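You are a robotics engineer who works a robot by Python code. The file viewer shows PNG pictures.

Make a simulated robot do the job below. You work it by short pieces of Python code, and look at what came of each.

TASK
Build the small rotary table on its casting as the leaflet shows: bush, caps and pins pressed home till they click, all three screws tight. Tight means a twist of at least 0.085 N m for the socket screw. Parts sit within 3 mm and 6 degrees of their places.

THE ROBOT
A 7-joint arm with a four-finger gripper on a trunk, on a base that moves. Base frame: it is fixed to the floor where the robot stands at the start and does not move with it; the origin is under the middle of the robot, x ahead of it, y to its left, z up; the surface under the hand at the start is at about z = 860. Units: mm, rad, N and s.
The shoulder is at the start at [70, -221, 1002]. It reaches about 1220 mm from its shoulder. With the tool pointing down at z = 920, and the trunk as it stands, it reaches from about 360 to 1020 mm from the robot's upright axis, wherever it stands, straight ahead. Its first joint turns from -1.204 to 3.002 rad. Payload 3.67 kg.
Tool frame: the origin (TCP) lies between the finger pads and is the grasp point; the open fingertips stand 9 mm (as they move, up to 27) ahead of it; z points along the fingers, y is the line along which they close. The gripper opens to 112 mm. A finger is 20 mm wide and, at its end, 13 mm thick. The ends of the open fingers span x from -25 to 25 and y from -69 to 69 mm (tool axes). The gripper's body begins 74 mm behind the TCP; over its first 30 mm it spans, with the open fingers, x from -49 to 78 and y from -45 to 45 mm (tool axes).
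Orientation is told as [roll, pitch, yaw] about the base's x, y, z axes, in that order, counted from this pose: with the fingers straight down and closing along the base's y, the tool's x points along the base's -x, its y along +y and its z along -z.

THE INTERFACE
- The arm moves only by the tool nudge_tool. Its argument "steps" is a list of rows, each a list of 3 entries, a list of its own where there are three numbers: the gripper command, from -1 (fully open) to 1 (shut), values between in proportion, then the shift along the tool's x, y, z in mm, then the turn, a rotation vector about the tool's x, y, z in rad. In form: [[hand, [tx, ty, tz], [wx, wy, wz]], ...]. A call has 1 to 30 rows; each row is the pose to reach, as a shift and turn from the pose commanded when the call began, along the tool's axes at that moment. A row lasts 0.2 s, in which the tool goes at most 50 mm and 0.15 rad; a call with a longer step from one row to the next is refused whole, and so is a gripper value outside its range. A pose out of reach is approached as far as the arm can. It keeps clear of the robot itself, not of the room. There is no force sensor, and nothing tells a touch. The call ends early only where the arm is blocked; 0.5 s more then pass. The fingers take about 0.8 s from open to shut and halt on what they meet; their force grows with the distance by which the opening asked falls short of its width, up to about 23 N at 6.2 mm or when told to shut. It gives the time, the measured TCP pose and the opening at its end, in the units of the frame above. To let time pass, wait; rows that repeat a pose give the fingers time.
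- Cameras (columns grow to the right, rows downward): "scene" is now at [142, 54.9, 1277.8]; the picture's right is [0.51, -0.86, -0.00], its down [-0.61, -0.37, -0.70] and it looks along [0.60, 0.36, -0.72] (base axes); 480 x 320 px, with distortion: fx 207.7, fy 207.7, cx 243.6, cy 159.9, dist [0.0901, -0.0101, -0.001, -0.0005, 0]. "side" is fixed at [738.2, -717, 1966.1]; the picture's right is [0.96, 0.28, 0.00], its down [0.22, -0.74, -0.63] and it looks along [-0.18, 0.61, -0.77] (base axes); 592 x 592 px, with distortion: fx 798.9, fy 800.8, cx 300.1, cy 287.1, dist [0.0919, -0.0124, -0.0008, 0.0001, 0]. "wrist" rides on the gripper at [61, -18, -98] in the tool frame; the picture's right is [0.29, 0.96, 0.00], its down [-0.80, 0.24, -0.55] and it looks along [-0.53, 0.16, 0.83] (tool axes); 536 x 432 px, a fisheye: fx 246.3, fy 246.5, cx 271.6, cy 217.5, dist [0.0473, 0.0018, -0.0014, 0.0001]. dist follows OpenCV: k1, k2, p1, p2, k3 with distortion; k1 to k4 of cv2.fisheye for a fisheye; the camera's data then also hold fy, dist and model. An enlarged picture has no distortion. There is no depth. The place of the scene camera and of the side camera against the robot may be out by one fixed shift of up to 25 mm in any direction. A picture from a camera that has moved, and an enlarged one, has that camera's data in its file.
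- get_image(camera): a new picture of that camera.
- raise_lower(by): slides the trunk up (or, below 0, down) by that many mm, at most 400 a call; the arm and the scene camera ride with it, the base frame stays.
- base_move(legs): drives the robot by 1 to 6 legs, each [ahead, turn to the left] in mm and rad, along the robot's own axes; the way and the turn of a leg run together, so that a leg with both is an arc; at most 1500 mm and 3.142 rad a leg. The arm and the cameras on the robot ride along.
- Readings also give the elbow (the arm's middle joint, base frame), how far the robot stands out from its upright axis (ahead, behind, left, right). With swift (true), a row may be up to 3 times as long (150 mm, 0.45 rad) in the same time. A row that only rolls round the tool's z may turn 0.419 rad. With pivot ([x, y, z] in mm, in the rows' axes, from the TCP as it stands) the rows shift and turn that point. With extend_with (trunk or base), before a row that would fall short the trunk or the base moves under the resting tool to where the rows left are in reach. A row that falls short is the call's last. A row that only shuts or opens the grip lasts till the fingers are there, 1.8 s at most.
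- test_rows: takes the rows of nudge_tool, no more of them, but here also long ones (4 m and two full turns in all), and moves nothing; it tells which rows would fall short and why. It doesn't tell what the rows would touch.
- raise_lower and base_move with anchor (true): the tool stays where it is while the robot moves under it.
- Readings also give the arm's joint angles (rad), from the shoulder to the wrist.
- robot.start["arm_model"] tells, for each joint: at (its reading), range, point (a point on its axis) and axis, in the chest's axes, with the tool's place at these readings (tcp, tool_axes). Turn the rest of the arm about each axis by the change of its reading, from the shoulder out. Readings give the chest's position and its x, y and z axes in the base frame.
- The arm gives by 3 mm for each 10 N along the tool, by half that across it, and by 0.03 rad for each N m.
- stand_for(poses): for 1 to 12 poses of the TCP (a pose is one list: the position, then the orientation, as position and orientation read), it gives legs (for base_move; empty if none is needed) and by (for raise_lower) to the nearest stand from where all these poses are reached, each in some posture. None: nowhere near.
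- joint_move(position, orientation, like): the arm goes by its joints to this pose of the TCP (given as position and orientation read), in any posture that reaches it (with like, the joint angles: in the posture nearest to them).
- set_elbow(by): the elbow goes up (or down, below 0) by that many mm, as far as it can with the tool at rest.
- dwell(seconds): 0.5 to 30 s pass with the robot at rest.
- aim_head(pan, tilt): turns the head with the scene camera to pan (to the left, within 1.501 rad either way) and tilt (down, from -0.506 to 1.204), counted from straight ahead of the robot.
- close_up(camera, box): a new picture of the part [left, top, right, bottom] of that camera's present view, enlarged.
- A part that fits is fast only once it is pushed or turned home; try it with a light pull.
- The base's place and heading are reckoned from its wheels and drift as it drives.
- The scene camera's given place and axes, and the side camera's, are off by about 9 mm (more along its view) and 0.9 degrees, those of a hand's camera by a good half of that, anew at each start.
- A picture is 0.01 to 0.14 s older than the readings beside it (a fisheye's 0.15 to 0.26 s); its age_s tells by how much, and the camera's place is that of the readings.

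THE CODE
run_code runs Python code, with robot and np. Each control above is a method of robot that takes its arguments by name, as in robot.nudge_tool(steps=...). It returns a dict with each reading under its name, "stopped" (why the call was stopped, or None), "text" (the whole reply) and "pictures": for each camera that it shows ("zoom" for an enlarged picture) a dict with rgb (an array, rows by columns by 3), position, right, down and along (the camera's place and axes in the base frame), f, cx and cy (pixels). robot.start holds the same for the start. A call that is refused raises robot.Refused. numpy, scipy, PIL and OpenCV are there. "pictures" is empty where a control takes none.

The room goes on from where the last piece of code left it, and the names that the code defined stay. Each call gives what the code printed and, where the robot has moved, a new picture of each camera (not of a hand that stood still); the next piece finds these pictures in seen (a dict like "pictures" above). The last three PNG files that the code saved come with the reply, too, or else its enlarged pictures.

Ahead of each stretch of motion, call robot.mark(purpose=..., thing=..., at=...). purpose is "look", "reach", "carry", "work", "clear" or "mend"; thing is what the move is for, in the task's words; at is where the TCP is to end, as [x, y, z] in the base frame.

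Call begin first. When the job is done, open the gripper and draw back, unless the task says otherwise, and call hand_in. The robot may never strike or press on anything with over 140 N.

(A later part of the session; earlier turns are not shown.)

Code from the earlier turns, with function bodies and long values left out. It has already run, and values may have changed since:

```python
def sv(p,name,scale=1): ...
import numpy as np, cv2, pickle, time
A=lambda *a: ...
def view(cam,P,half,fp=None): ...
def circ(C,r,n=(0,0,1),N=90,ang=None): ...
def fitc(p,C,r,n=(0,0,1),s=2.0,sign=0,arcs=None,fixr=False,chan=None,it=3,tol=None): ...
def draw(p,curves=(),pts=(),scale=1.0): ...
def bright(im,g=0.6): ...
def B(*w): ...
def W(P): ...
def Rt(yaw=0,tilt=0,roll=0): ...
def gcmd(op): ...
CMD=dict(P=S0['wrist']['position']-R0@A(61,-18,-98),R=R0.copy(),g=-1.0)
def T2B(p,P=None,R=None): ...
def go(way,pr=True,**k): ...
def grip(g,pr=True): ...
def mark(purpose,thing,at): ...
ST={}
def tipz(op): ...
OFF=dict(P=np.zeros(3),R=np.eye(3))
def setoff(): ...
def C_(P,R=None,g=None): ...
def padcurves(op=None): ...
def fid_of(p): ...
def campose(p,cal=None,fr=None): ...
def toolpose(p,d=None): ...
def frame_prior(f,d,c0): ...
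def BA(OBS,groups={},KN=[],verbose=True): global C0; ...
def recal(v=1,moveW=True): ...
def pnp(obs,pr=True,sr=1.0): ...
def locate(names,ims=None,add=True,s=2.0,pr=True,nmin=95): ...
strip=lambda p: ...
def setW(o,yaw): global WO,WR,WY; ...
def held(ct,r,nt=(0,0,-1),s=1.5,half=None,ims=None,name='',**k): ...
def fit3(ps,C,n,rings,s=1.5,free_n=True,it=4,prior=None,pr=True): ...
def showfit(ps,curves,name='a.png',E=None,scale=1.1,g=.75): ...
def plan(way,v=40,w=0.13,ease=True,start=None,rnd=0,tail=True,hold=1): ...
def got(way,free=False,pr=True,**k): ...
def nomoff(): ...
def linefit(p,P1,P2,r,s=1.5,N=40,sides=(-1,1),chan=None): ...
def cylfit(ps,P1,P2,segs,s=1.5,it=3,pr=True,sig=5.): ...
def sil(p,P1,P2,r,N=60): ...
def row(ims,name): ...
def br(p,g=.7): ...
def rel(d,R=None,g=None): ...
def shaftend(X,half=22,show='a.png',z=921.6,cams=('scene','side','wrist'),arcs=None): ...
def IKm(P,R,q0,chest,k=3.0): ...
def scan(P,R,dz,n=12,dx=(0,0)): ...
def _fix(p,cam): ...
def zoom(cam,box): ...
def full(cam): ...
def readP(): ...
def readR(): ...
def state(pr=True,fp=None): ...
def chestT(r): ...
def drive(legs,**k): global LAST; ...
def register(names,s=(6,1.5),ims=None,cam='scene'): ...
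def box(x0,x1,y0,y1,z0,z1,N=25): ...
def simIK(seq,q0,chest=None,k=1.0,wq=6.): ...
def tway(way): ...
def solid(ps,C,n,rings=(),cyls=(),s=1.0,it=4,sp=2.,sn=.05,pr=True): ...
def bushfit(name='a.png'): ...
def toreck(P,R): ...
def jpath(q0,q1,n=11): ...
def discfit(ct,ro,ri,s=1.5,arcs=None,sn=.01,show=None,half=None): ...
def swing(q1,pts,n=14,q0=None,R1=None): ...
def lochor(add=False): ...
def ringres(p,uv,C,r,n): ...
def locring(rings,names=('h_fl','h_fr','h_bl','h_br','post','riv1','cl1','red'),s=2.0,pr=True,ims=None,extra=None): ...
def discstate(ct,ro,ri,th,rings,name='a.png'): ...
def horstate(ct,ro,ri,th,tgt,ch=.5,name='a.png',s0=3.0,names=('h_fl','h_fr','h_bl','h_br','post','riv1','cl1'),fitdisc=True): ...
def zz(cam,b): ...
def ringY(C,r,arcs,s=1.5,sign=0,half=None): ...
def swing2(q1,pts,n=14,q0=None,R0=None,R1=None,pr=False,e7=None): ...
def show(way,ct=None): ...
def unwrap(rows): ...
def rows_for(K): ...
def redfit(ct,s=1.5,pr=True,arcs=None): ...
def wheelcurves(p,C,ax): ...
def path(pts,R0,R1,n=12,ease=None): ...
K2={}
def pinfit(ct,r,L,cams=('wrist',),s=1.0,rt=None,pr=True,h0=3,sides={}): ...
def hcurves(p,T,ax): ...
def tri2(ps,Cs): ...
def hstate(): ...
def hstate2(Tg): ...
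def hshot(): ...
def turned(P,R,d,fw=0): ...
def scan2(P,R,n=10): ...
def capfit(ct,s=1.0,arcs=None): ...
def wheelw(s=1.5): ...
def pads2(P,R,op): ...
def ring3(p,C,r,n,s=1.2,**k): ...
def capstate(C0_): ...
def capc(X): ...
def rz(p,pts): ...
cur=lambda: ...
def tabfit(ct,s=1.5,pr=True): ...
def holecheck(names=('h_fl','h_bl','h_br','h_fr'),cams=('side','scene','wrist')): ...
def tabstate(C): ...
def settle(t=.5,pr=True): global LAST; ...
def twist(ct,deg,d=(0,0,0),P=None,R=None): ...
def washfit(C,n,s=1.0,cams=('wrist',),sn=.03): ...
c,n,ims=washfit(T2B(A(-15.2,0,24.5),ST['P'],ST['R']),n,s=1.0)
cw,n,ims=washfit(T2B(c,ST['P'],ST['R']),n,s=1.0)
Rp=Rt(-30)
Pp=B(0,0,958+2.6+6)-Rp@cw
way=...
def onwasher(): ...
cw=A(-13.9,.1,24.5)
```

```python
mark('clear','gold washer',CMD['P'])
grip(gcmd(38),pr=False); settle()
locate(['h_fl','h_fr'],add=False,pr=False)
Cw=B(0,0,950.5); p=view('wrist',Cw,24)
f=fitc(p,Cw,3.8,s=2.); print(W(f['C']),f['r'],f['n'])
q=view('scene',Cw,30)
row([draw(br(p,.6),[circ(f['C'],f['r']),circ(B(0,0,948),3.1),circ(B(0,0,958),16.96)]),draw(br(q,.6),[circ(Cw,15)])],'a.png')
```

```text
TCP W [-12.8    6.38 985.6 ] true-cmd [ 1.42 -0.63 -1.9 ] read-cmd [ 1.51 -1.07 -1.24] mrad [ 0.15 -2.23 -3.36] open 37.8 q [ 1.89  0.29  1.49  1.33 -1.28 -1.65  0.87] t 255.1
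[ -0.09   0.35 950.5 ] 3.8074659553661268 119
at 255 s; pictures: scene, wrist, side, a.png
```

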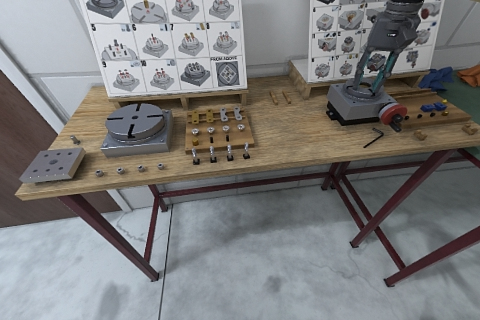

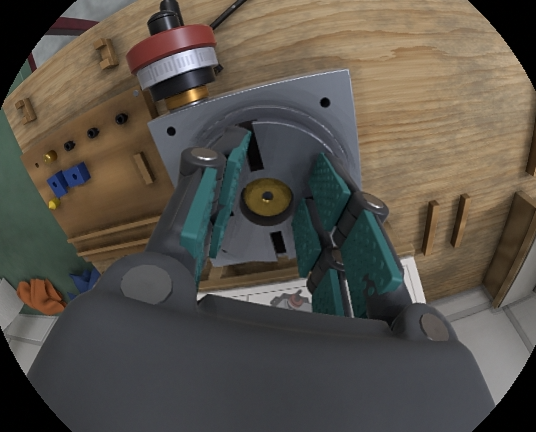

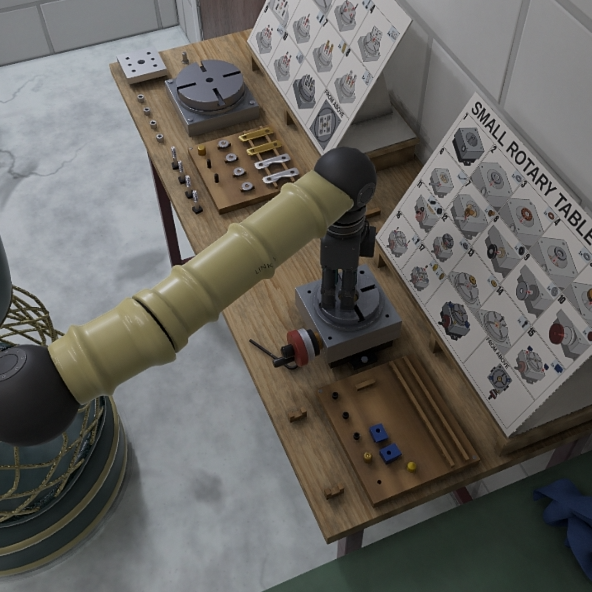

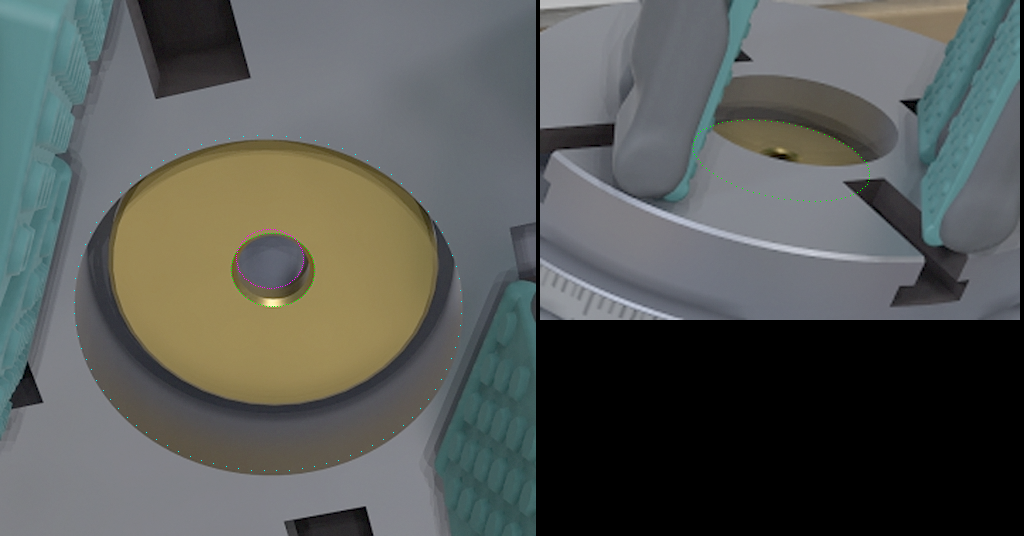

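```python
ims=[bright(K2[k]['rgb'],.5) for k in ('s1','s2','s3')]
row(ims,'a.png')
S=[B(-75,-118,886),B(-75,-156,886),B(-75,-194,886)]
ims=[]; SC=[]
for C in S:
    ps=view('side',C,12); pc=view('scene',C,14)
    fs=fitc(ps,C,4.4,s=1.2); ims.append(draw(br(ps,.5),[circ(fs['C'],fs['r'])])); print(W(fs['C']),fs['r'],fs['n'])
row(ims,'b.png')
row([bright(view('scene',C,14)['rgb'],.5) for C in S],'c.png')
```

```text
[ -75.09 -118.43  886.  ] 4.851949281275705 91
[ -74.93 -156.29  886.  ] 4.713529225949134 91
[ -74.93 -194.28  886.  ] 4.699478240153155 83
at 255 s; pictures: a.png, b.png, c.png
```

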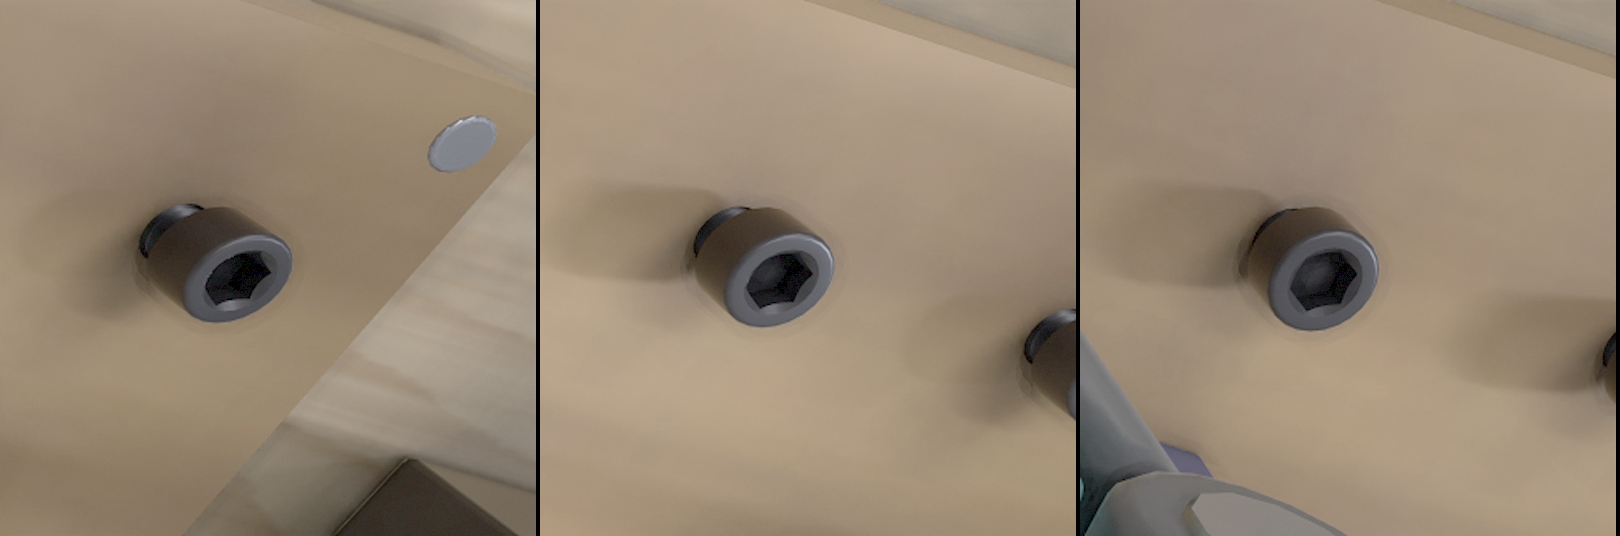

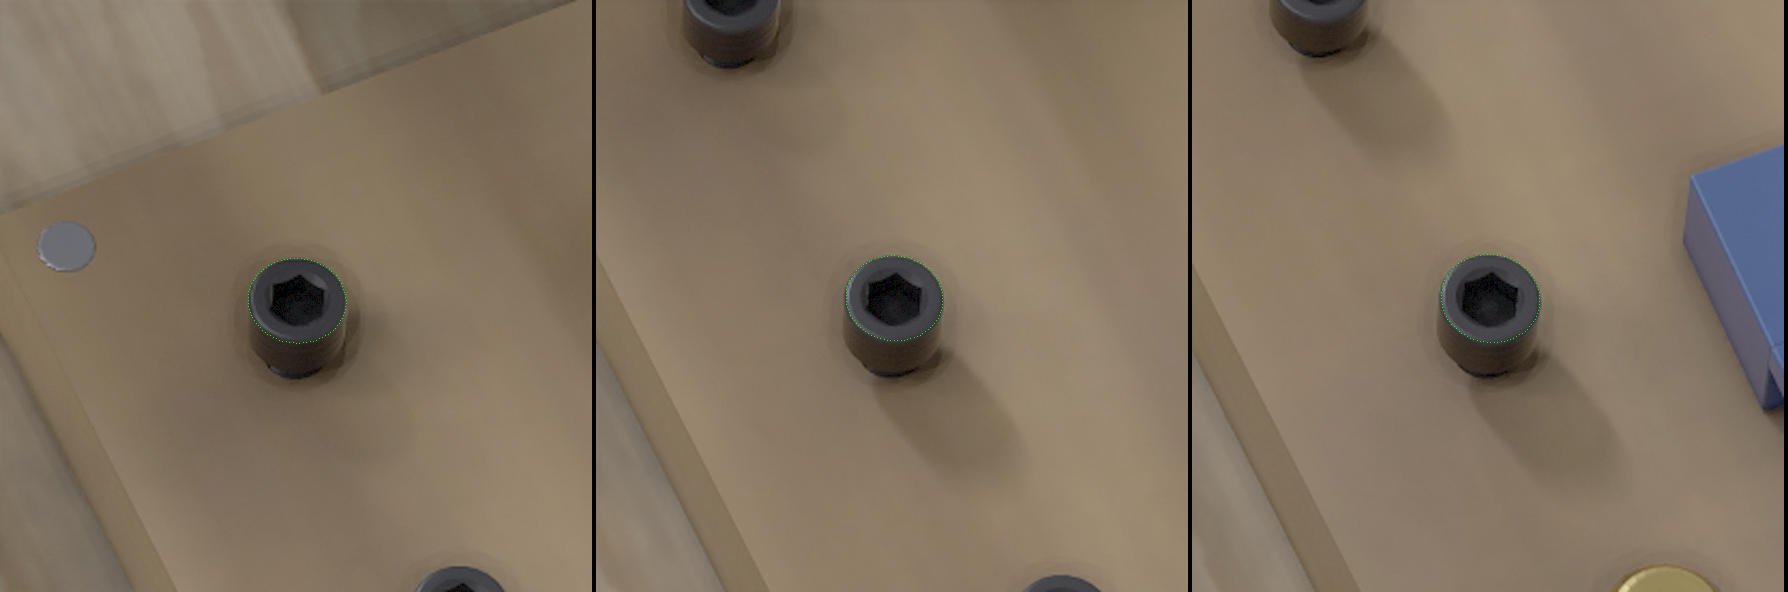

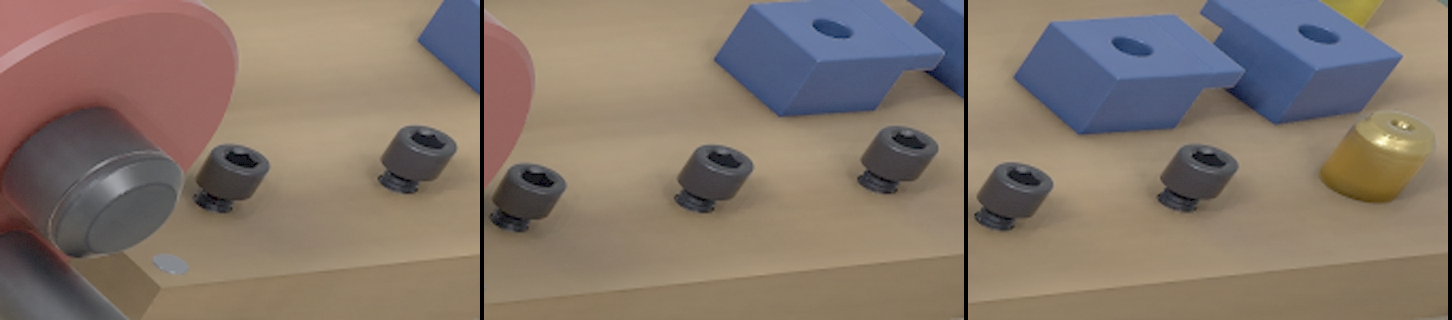

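```python
S1=B(-75,-118.3,886); Rd=Rt(90)
Pg=S1-Rd@A(15,0,21); Pd=Pg+A(0,0,22); print(W(Pg))
up=CMD['P']+WR@A(-1,-2,12)
way=[(up,CMD['R'])]+path([up,B(-30,-45,1005),B(-68,-110,1000),B(-75,-108,965),Pd],CMD['R'],Rd,n=12,ease=lambda s:min(1,s*1.5))
way[6]=way[6]+(gcmd(22),)
show(way); t=tway(way); print(t)
if t.startswith('every'):
    mark('reach','socket screw',Pd)
    OFF.update(P=WR@A(0.6,-.3,-2.2),R=np.eye(3))
    got(way,v=30,w=.14,rnd=12,pr=False); settle()
    locate(['h_fr','riv1','cl1','cl2'],add=False); state()
    def headfit(C,n=A(0,0,1.),s=1.5,half=13):
        p=view('wrist',C,half); f=fitc(p,C-.6*n,5.0,n,s); g=fitc(p,C,3.0,n,.6) 
        t=campose(p)[1]; C2=t+(f['C']-t)*5/f['r']+.6*n
        print('  head W',W(f['C']+.6*n),round(f['r'],2),f['n'],'tool',(f['C']+.6*n-ST['P'])@ST['R'],'scaled',(C2-ST['P'])@ST['R'])
        return f['C']+.6*n,draw(br(p,.5),[circ(f['C'],f['r'],n)],[f['uv']])
    Ch,im=headfit(S1); sv(im,'a.png')
```

```text
[ -75.  -103.3  907. ]
[ -15.    5. 1000.] [ 0.  0. -1.] tip [-15.   5. 974.] box [  27.  -19. 1090.] cam [ -98.   32. 1088.] 
[ -20.  -11. 1001.] [ 0.  0. -1.] tip [-20. -11. 975.] box [  27.  -24. 1091.] cam [-107.   -6. 1089.] 
[ -25.  -27. 1003.] [ 0.  0. -1.] tip [-25. -27. 977.] box [  24.  -27. 1093.] cam [-110.  -45. 1091.] 
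[ -29.  -43. 1005.] [ 0.  0. -1.] tip [-29. -43. 979.] box [  18.  -30. 1095.] cam [-107.  -82. 1093.] 
[ -37.  -57. 1004.] [ 0.  0. -1.] tip [-37. -57. 978.] box [   5.  -33. 1094.] cam [-102. -115. 1092.] 
[ -46.  -72. 1003.] [ 0.  0. -1.] tip [-46. -72. 977.] box [ -11.  -37. 1093.] cam [ -93. -144. 1091.] 
[ -54.  -86. 1002.] [ 0.  0. -1.] tip [-54. -86. 976.] box [ -29.  -44. 1092.] cam [ -81. -169. 1090.] 
[ -62. -100. 1001.] [ 0.  0. -1.] tip [ -62. -100.  975.] box [ -50.  -53. 1091.] cam [ -67. -187. 1089.] 
[ -69. -110.  995.] [ 0.  0. -1.] tip [ -69. -110.  969.] box [ -69.  -61. 1085.] cam [ -51. -195. 1083.] 
[ -72. -109.  978.] [ 0.  0. -1.] tip [ -72. -109.  952.] box [ -72.  -60. 1068.] cam [ -54. -194. 1066.] 
[ -75. -108.  962.] [ 0.  0. -1.] tip [ -75. -108.  936.] box [ -75.  -59. 1052.] cam [ -57. -193. 1050.] 
[ -75. -105.  946.] [ 0.  0. -1.] tip [ -75. -105.  920.] box [ -75.  -56. 1036.] cam [ -57. -190. 1034.] 
[ -75. -103.  929.] [ 0.  0. -1.] tip [ -75. -103.  903.] box [ -75.  -54. 1019.] cam [ -57. -188. 1017.] 
every row is in reach
TCP W [ -73.8  -102.63  928.11] true-cmd [ 1.8   0.37 -3.09] read-cmd [-0.13  0.48 -2.84] mrad [-0.27 -1.8  -6.11] open 21.8 q [ 1.79  0.48  1.53  1.42 -1.39 -1.66 -1.32] t 260.4
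   located by []
TCP W [ -74.82 -102.6   928.79] true-cmd [ 0.78  0.4  -2.41] read-cmd [-0.13  0.48 -2.84] mrad [-1.34 -1.18 -5.26] open 21.8 q [ 1.79  0.48  1.53  1.42 -1.39 -1.66 -1.32] t 260.4
   pnp px []
TCP W [ -74.82 -102.6   928.79] true-cmd [ 0.78  0.4  -2.41] read-cmd [-0.13  0.48 -2.84] mrad [-1.34 -1.18 -5.26] open 21.8 q [ 1.79  0.48  1.53  1.42 -1.39 -1.66 -1.32] t 260.4
  head W [ -75.68 -118.35  886.  ] 4.88 98 tool [15.69  0.83 42.81] scaled [14.6   1.29 46.49]
at 260 s; pictures: scene, wrist, side, a.png
```

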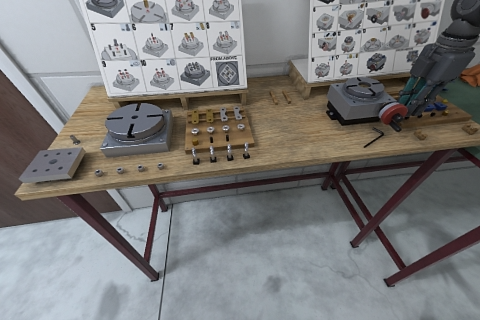

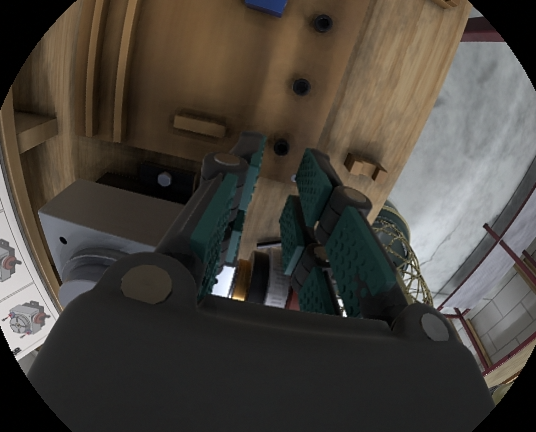

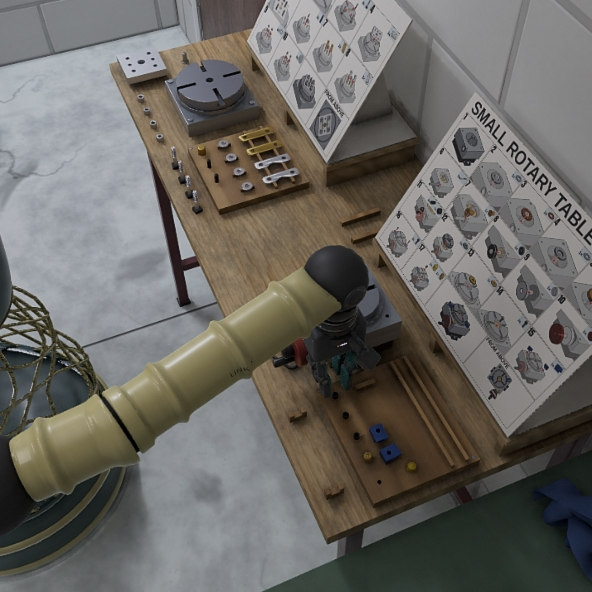

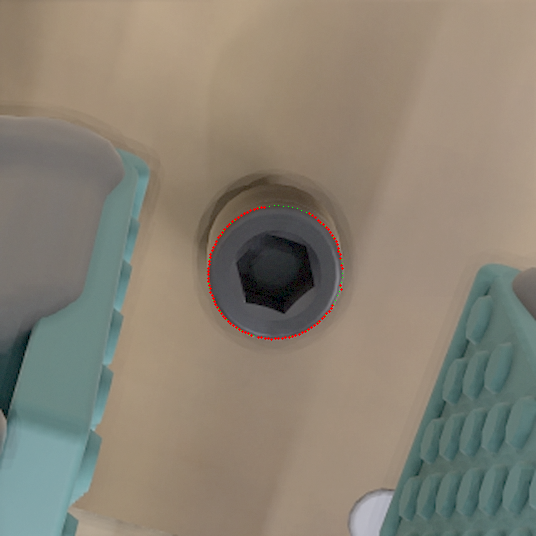

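```python
mark('reach','socket screw',Pg)
go([(CMD['P']+CMD['R']@A(.5,.7,10),None,gcmd(19)),(CMD['P']+CMD['R']@A(.5,.7,21.5),None)],v=12,pr=False); settle()
Ch,im0=headfit(Ch)
c=(Ch-ST['P'])@ST['R']
if abs(c[0]-15)<3 and abs(c[1])<2 and 19<c[2]<23:
    grip(gcmd(2))
    mark('carry','socket screw',CMD['P']+A(0,0,32))
    go([rel([0,0,14]),rel([0,0,32])],v=13,pr=False); settle()
    Ch,im=headfit(T2B(c,ST['P'],ST['R']),-ST['R'][:,2])
    row([im0,bright(view('wrist',Ch-A(0,0,12),18)['rgb'],.5)]+[bright(view(k,Ch-A(0,0,14),22)['rgb'],.5) for k in ('side',)],'a.png')
    sv(bright(view('scene',Ch-A(0,0,14),22)['rgb'],.5),'b.png',scale=2)
else: sv(im0,'a.png')
```

```text
TCP W [ -76.35 -103.13  907.89] true-cmd [-0.05  0.37 -1.81] read-cmd [ 1.02  0.74 -2.34] mrad [-0.89 -0.93 -5.75] open 18.6 q [ 1.77  0.48  1.51  1.43 -1.4  -1.63 -1.32] t 262.4
  head W [ -76.87 -118.5   886.  ] 4.9 82 tool [15.35  0.45 21.9 ] scaled [14.51  0.8  24.32]
TCP W [ -76.31 -103.37  907.71] true-cmd [-0.01  0.13 -1.99] read-cmd [ 1.05  0.46 -2.44] mrad [-0.44 -1.2  -5.65] open 10.2 q [ 1.77  0.48  1.51  1.43 -1.4  -1.62 -1.32] t 262.9
TCP W [ -75.01 -101.46  939.06] true-cmd [ 1.29  2.04 -2.64] read-cmd [ 1.56  0.29 -2.84] mrad [ 0.53 -1.69 -5.51] open 10.2 q [ 1.8   0.48  1.52  1.41 -1.38 -1.66 -1.32] t 264.7
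  head W [ -75.24 -116.54  917.15] 4.9 74 tool [15.09  0.18 21.9 ] scaled [14.23  0.53 24.37]
at 265 s; pictures: scene, wrist, side, a.png, b.png
```

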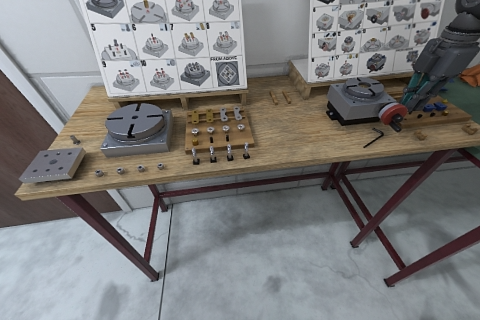

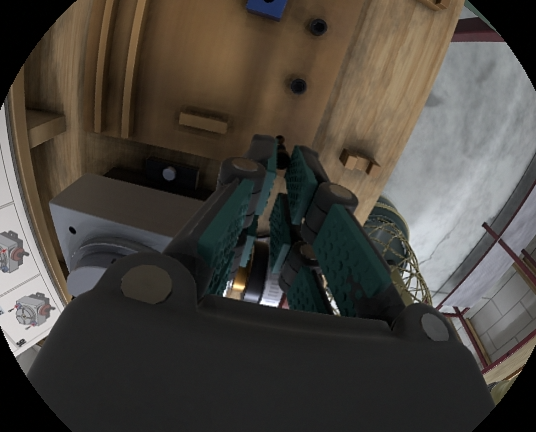

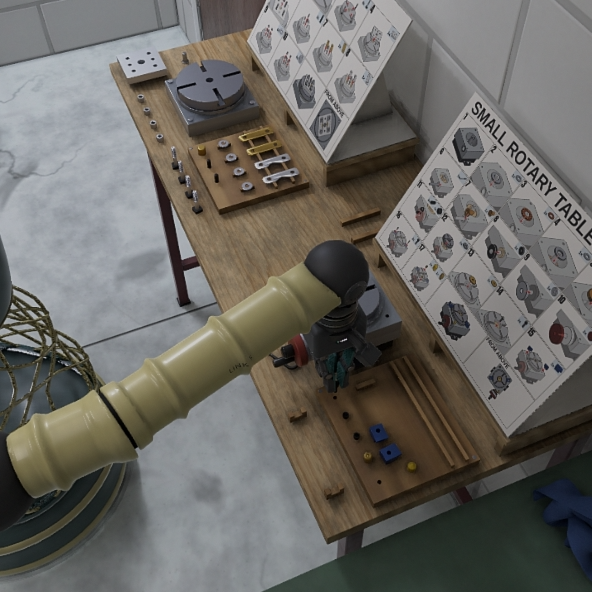

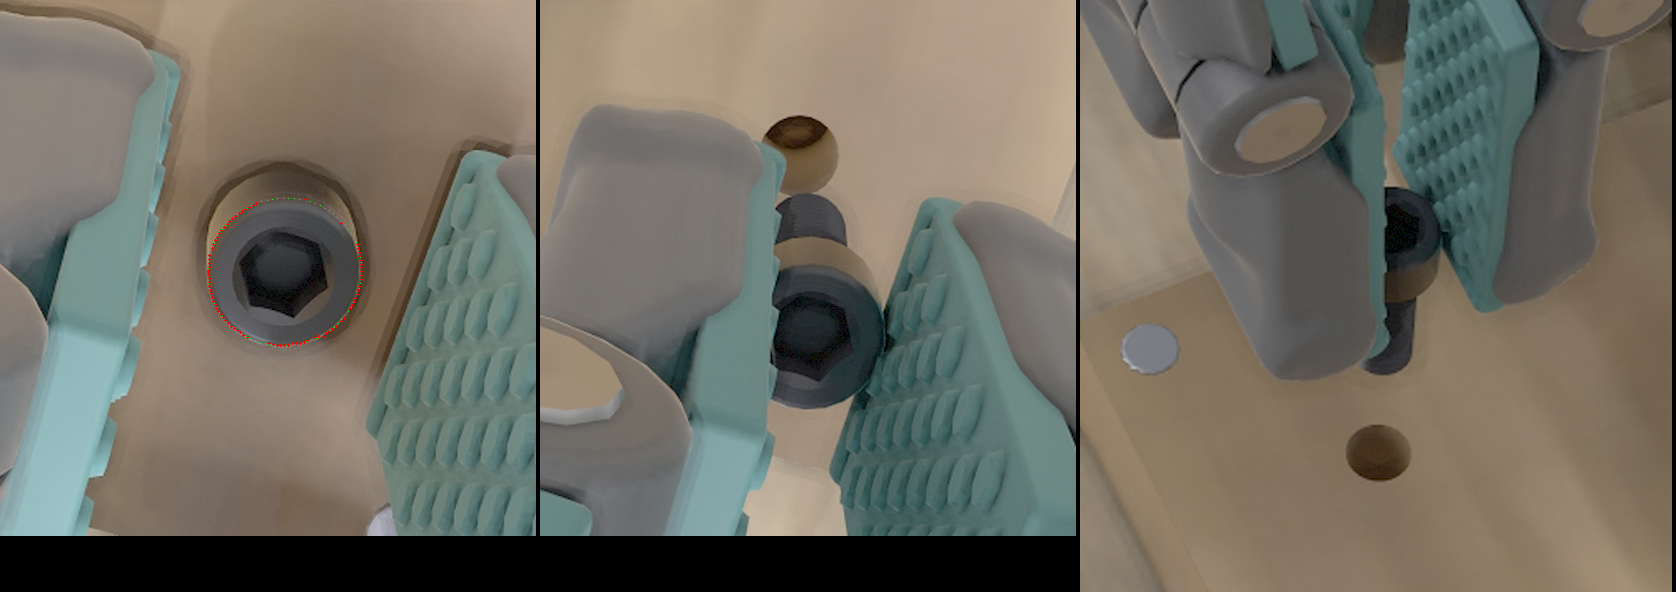

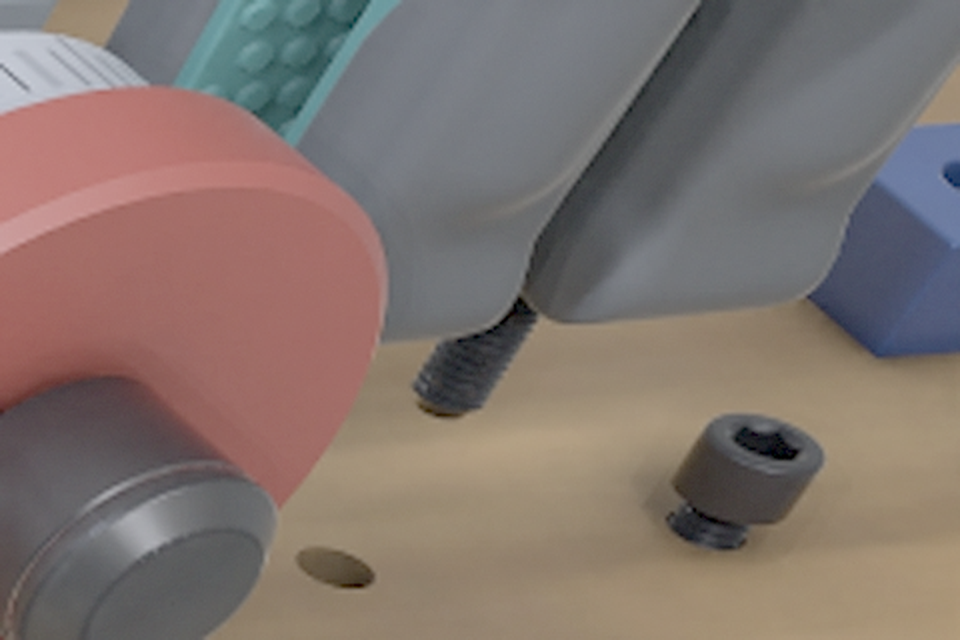

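```python
cs=(Ch-ST['P'])@ST['R']
def scurves(p,H,n,L): return [np.array(x) for x in sil(p,H-n*8,H-n*(L-1),3)]+[circ(H-n*(L-.8),3,n),circ(H-n*L,2.3,n),circ(H-n*.5,4.9,n),circ(H-n*6,5,n)]
n=-ST['R'][:,2]; H=T2B(cs,ST['P'],ST['R'])
ps=[view('wrist',H-n*14,14),view('side',H-n*16,14),view('scene',H-n*16,14)]
C,n2,E=solid(ps[1:],H,n,cyls=[(0,-21,-12,2.95),(1,-22,-16,2.95)],s=1.5,sn=.005,sp=1.5)
print(W(H),W(C))
row([draw(br(p,.45),scurves(p,H if i==0 else C,n,24)) for i,p in enumerate(ps)],'a.png')
hs=fitc(view('side',B(-75,-118,876),12),B(-75,-118,876),3.3); print(W(hs['C']),hs['r'])
```

```text
solid W [ -74.58 -117.72  917.16] n [ 18.37  16.06 999.7 ] inl 0.65
[ -75.24 -116.54  917.15] [ -74.58 -117.72  917.16]
[ -74.95 -118.18  876.  ] 3.269553394375955
at 265 s; pictures: a.png
```

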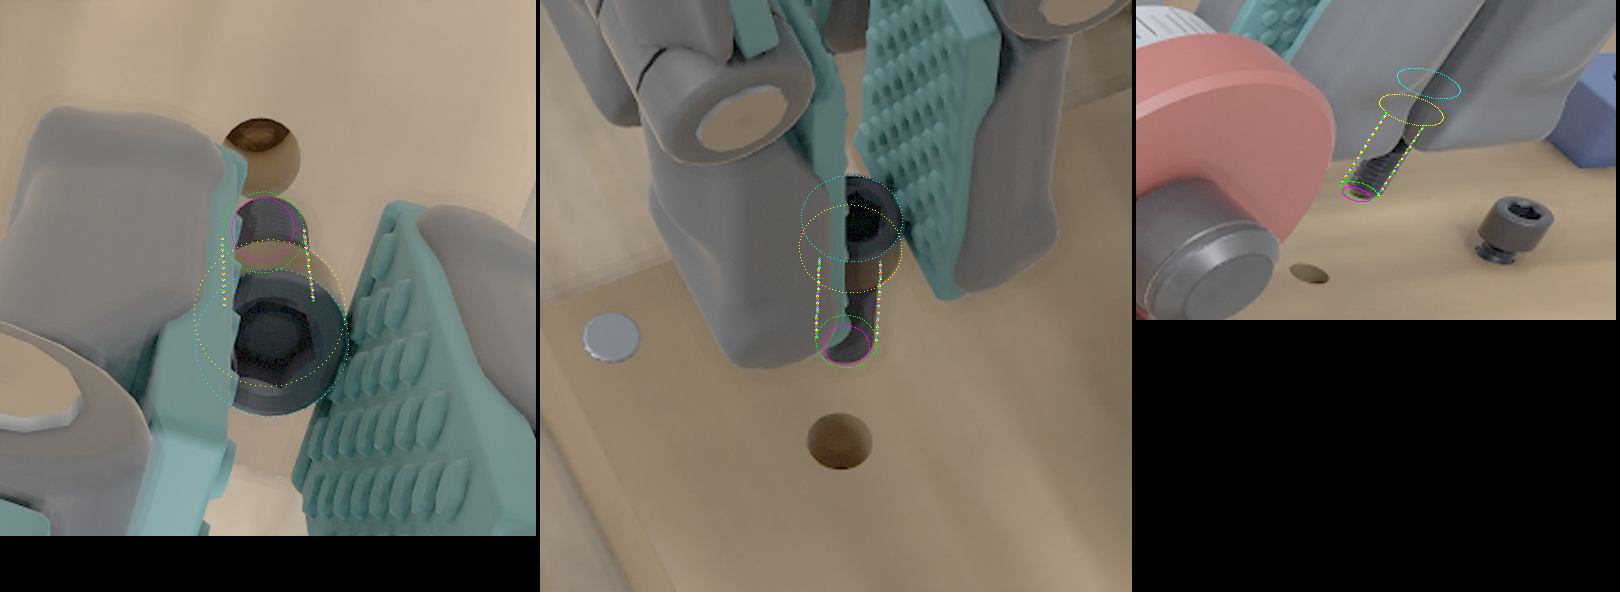

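```python
tipS=cs+A(0,0,24)
Pp=B(0,0.2,960)-Rd@tipS; print(W(Pp))
way=[(B(-75,-103,985),Rd),(B(-62,-85,1022),Rd),(B(-10,3,1022),Rd),(Pp+A(0,0,6),Rd),(Pp,Rd)]
OFF.update(P=WR@A(0.9,0.5,-2.4),R=np.eye(3))
mark('carry','socket screw',Pp)
got(way,v=30,rnd=14,pr=False); settle()
def screwstate(Ht,zref,r=3.8,lo_=-22,hi_=-12,sc=(-22,-17)):
    "tip of the held screw against the hole Ht"
    n=-ST['R'][:,2]; H=T2B(cs,ST['P'],ST['R'])
    pw=view('wrist',H-n*20,15); f=fitc(pw,Ht,r,s=2.5,fixr=True); f=fitc(pw,f['C'],r,s=.6,fixr=True)
    d=W(Ht)-W(f['C']); Hw=H+WR@d
    ps=[view('side',Hw-n*18,15),view('scene',Hw-n*18,15)]
    print('  wrist: hole n',f['n'],'tip',W(Hw-24*n))
    try:
        C,n2,E=solid(ps,Hw,n,cyls=[(0,lo_,hi_,2.95),(1,sc[0],sc[1],2.95)],s=1.2,sn=.002,sp=1.0,pr=False); print('  still: tip',W(C-22*n2))
    except Exception as e: C=Hw; n2=n; print(e)
    row([draw(br(pw,.45),scurves(pw,H,n,24)+[circ(f['C'],r)])]+[draw(br(p,.45),scurves(p,C,n2,24)+[circ(Ht,r)]) for p in ps],'a.png')
WH0=B(-.1,.35,950.5)
screwstate(WH0,950.5)
```

```text
[   0.18   15.29 1005.9 ]
TCP W [   1.31   16.48 1005.5 ] true-cmd [ 2.03  1.69 -2.81] read-cmd [ 1.26 -0.09 -2.84] mrad [-0.93 -0.41 -5.15] open 10.2 q [ 1.87  0.25  1.56  1.28 -1.32 -1.71 -1.22] t 267.7
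  wrist: hole n 56 tip [  0.61   0.2  959.61]
  still: tip [  0.68   0.42 961.61]
at 268 s; pictures: scene, wrist, side, a.png
```

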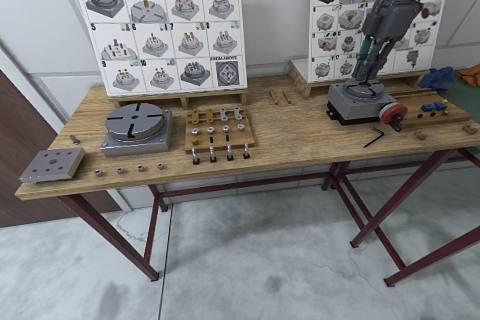

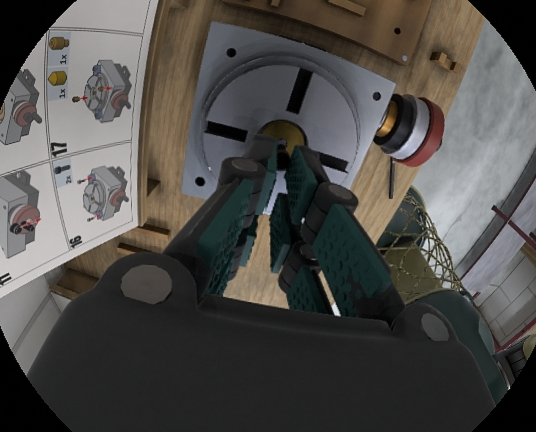

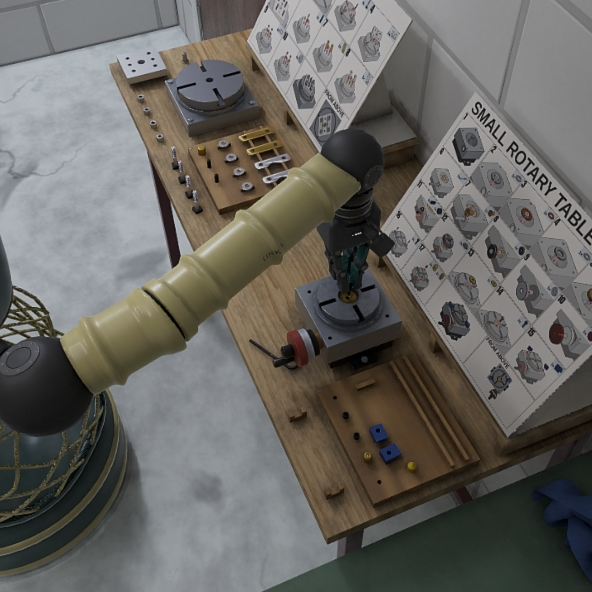

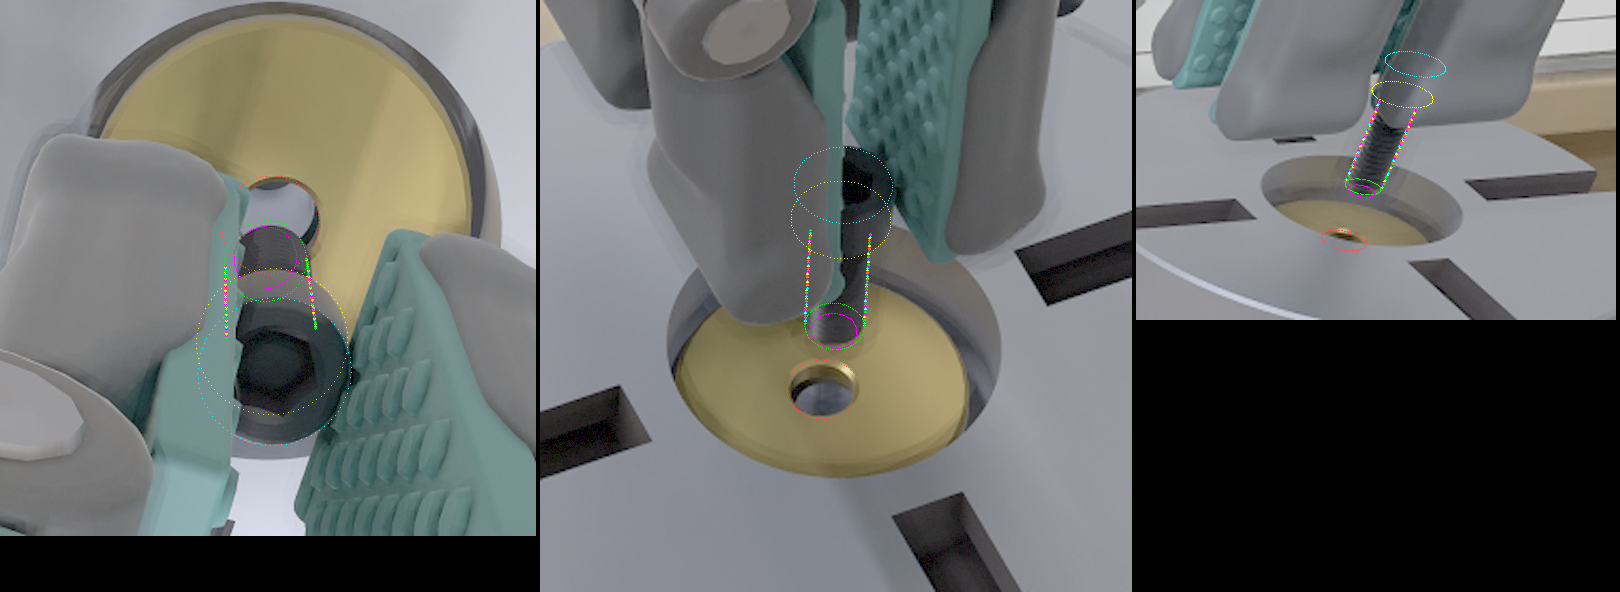

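```python
go([rel([-.35,-.05,-7.3])],v=4,pr=False); settle()
screwstate(WH0,950.5,hi_=-14,sc=(-18,-15))
```

```text
TCP W [  0.26  14.59 999.11] true-cmd [ 1.33 -0.15 -1.89] read-cmd [ 0.88  0.17 -1.74] mrad [-0.27 -1.91 -5.91] open 10.2 q [ 1.85  0.26  1.57  1.29 -1.33 -1.71 -1.21] t 269.1
  wrist: hole n 58 tip [  0.93  -1.7  953.21]
  still: tip [  0.97  -0.89 955.21]
at 269 s; pictures: scene, wrist, side, a.png
```

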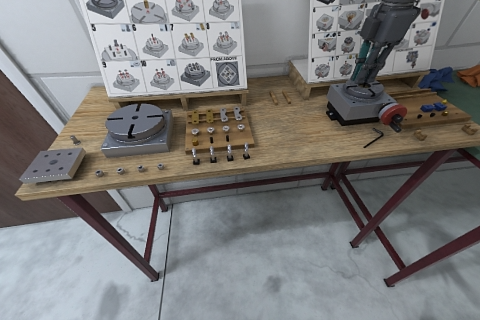

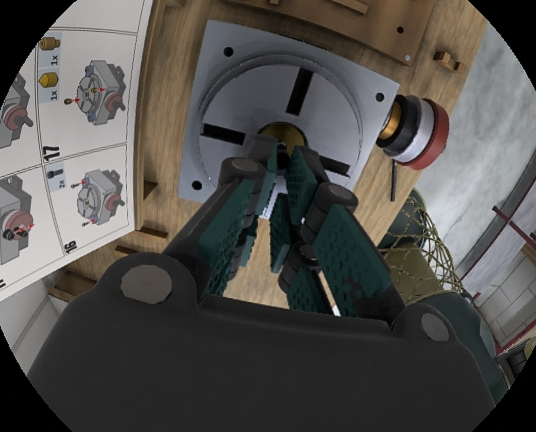

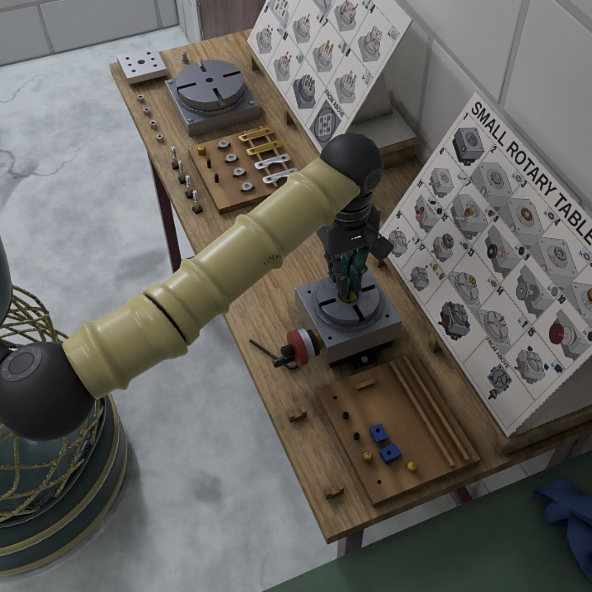

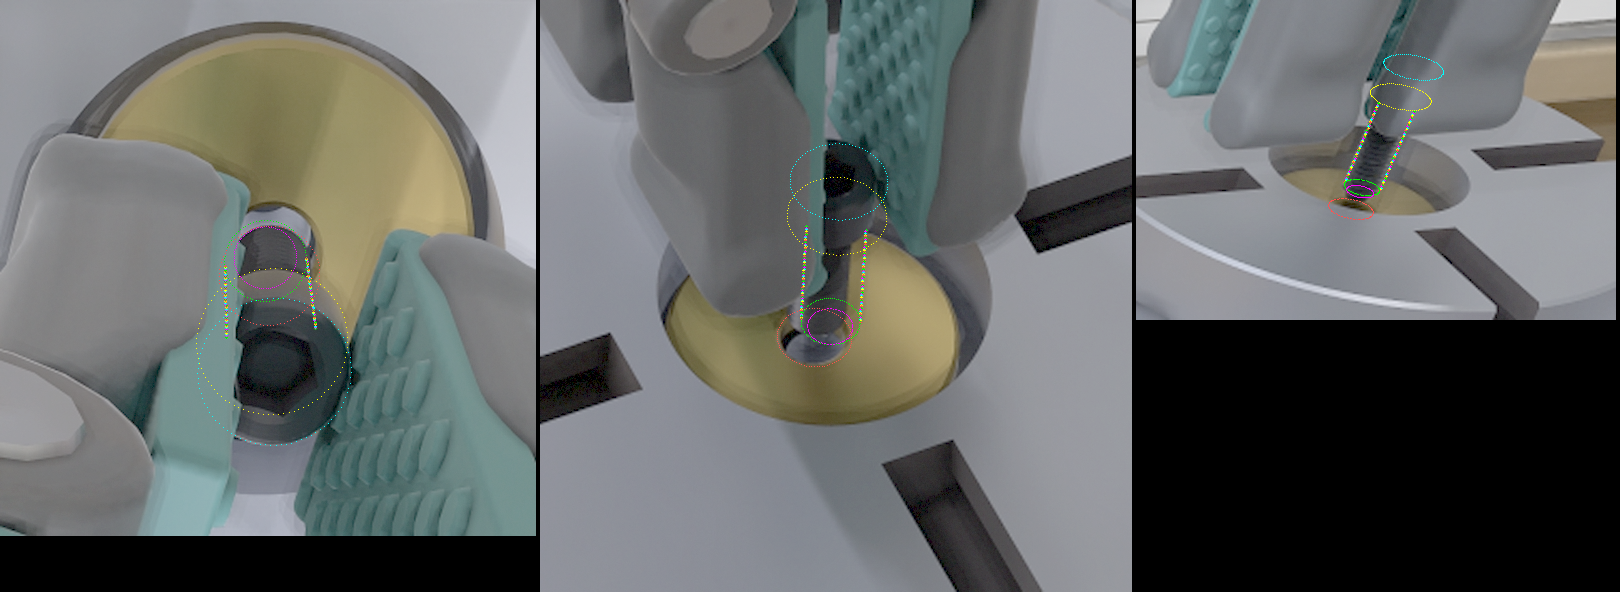

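```python
def screwstate(Ht,r=3.8,names=('h_fr','h_br','h_bl','h_fl','riv1')):
    locate(list(names),add=False,pr=False); state(False)
    n=-ST['R'][:,2]; H=T2B(cs,ST['P'],ST['R'])
    pw=view('wrist',H-n*20,15); ps=[view('side',H-n*18,12),view('scene',H-n*18,12)]
    print('  head',W(H),'tip',W(H-24*n),'to hole',W(Ht)-W(H-24*n),'true-cmd',(ST['P']-CMD['P'])@WR)
    row([draw(br(p,.45),scurves(p,H,n,24)+[circ(Ht,r)]) for p in [pw]+ps],'a.png')
screwstate(WH0)
```

```text
head [  0.06   0.59 976.48] tip [  0.12   0.58 952.48] to hole [-0.22 -0.23 -1.98] true-cmd [ 1.33  0.95 -2.63]
at 269 s; pictures: a.png
```

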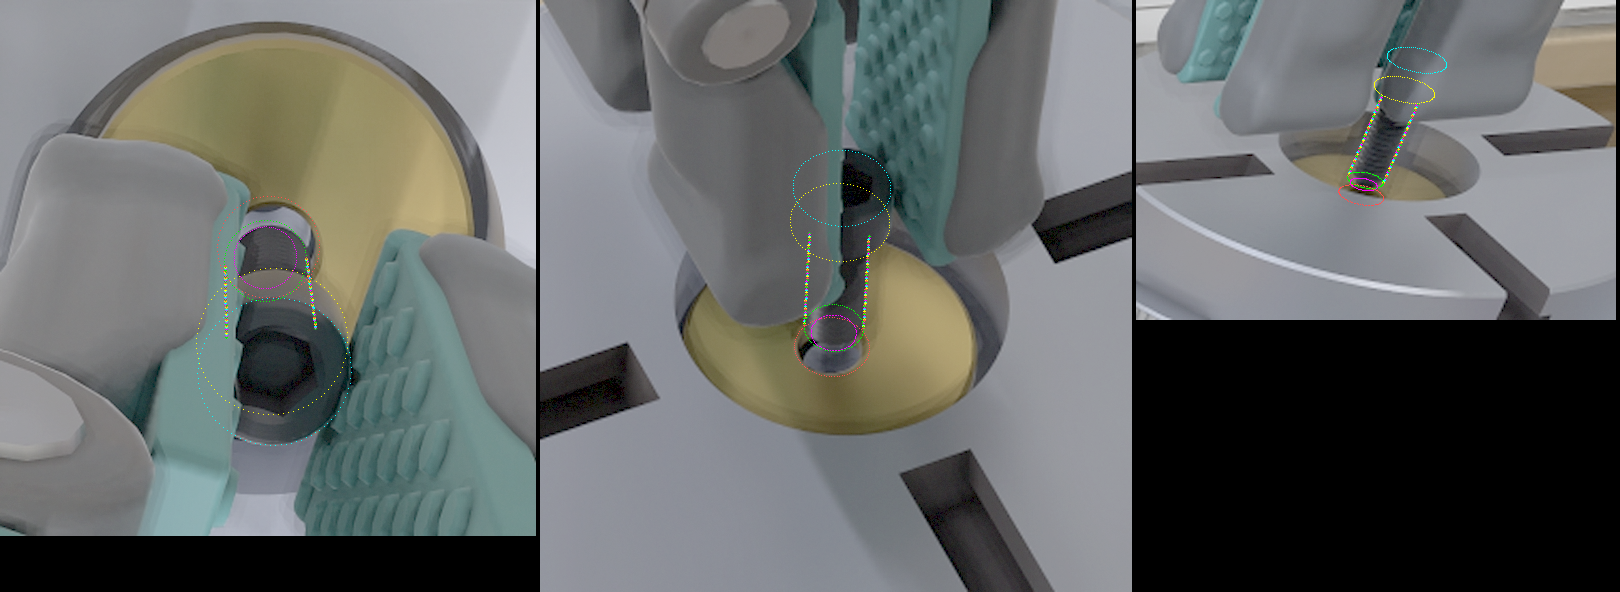

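```python
go([rel([-.05,-.45,-1.5]),rel([-.05,-.45,-7])],v=2,pr=False); settle()
screwstate(B(0,0,950.5))
```

```text
TCP W [ -0.62  13.35 991.63] true-cmd [ 0.5  -0.95 -2.37] read-cmd [ 1.68 -0.66 -2.94] mrad [ 0.03 -1.86 -6.98] open 10.2 q [ 1.84  0.26  1.56  1.29 -1.33 -1.7  -1.21] t 271.1
  head [  0.22  -0.76 969.23] tip [  0.27  -0.78 945.23] to hole [-0.27  0.78  5.27] true-cmd [ 1.55  0.06 -2.89]
at 271 s; pictures: scene, wrist, side, a.png
```

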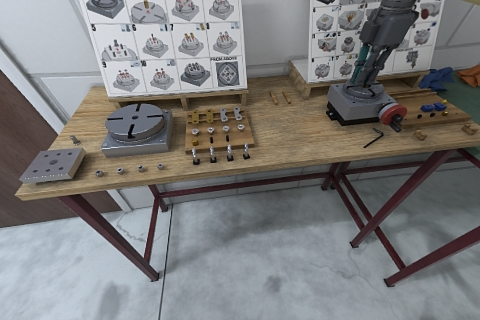

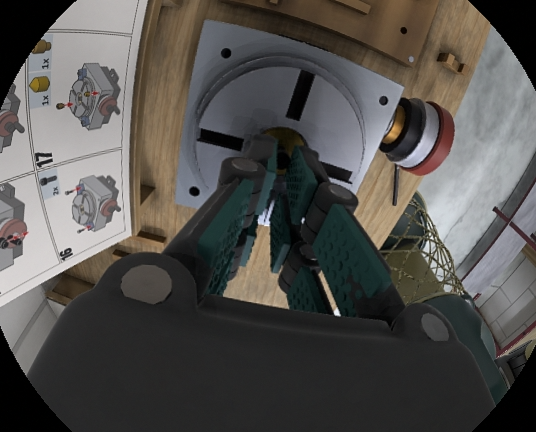

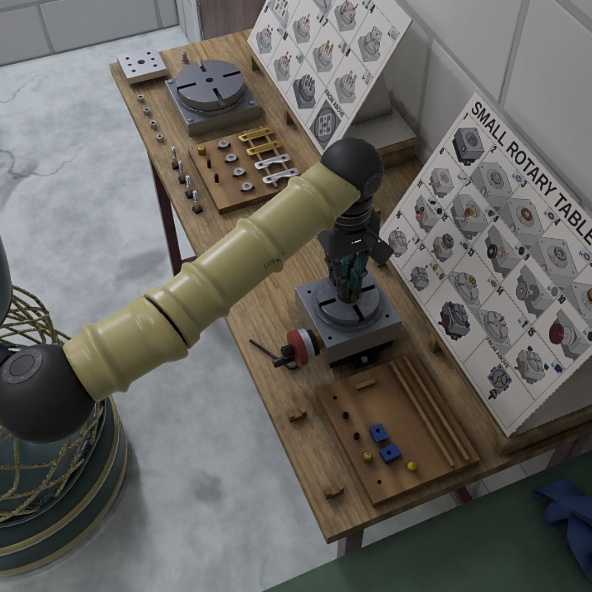

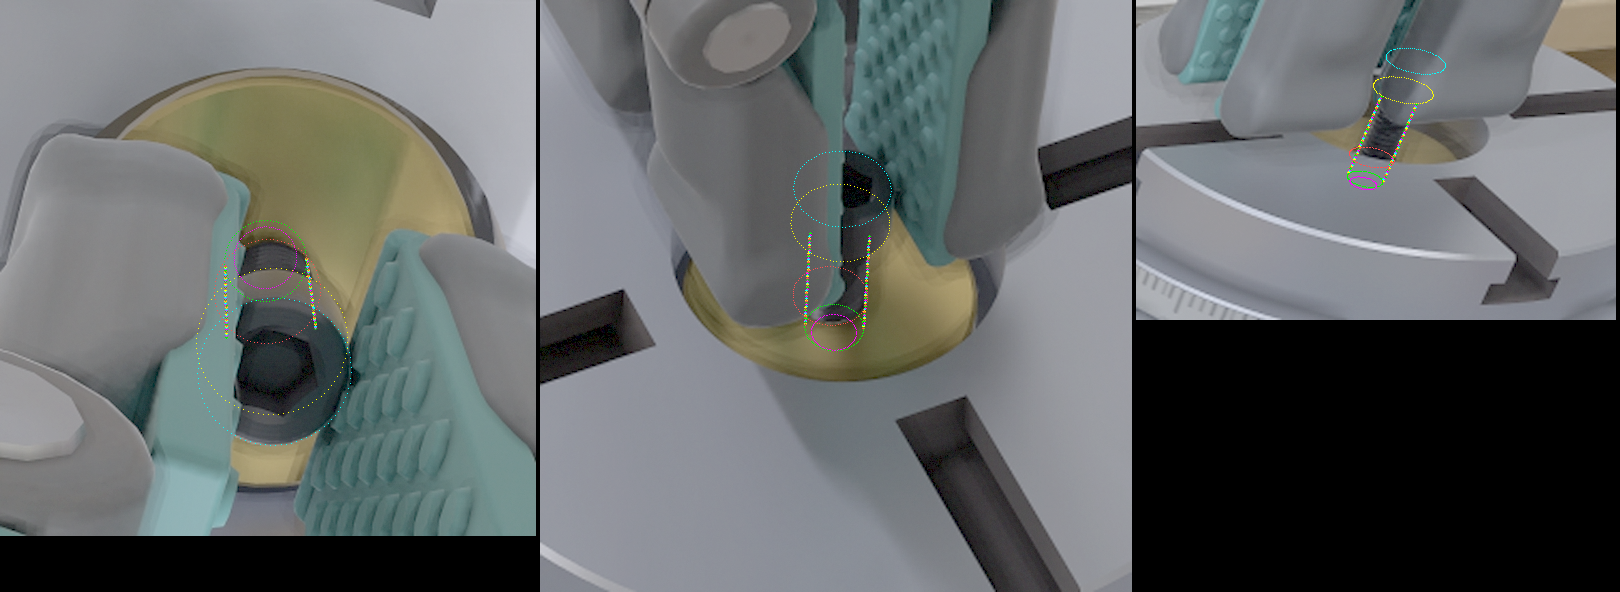

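```python
go([rel([-.1,.3,-5.3])],v=2.5,pr=False); settle()
screwstate(B(0,0,950.5))
Ch,im=headfit(T2B(cs,ST['P'],ST['R']),-ST['R'][:,2])
```

```text
TCP W [  1.66  14.52 985.66] true-cmd [ 2.88 -0.07 -3.05] read-cmd [ 1.88  0.26 -2.64] mrad [-0.85 -2.93 -6.13] open 10.2 q [ 1.84  0.26  1.56  1.3  -1.34 -1.69 -1.21] t 272.7
  head [  0.84   0.45 963.51] tip [  0.9    0.43 939.51] to hole [-0.9  -0.43 10.99] true-cmd [ 2.26  0.98 -3.31]
  head W [  0.94   0.44 963.51] 4.89 78 tool [15.11  0.08 21.9 ] scaled [14.11  0.48 24.76]
at 273 s; pictures: scene, wrist, side, a.png
```

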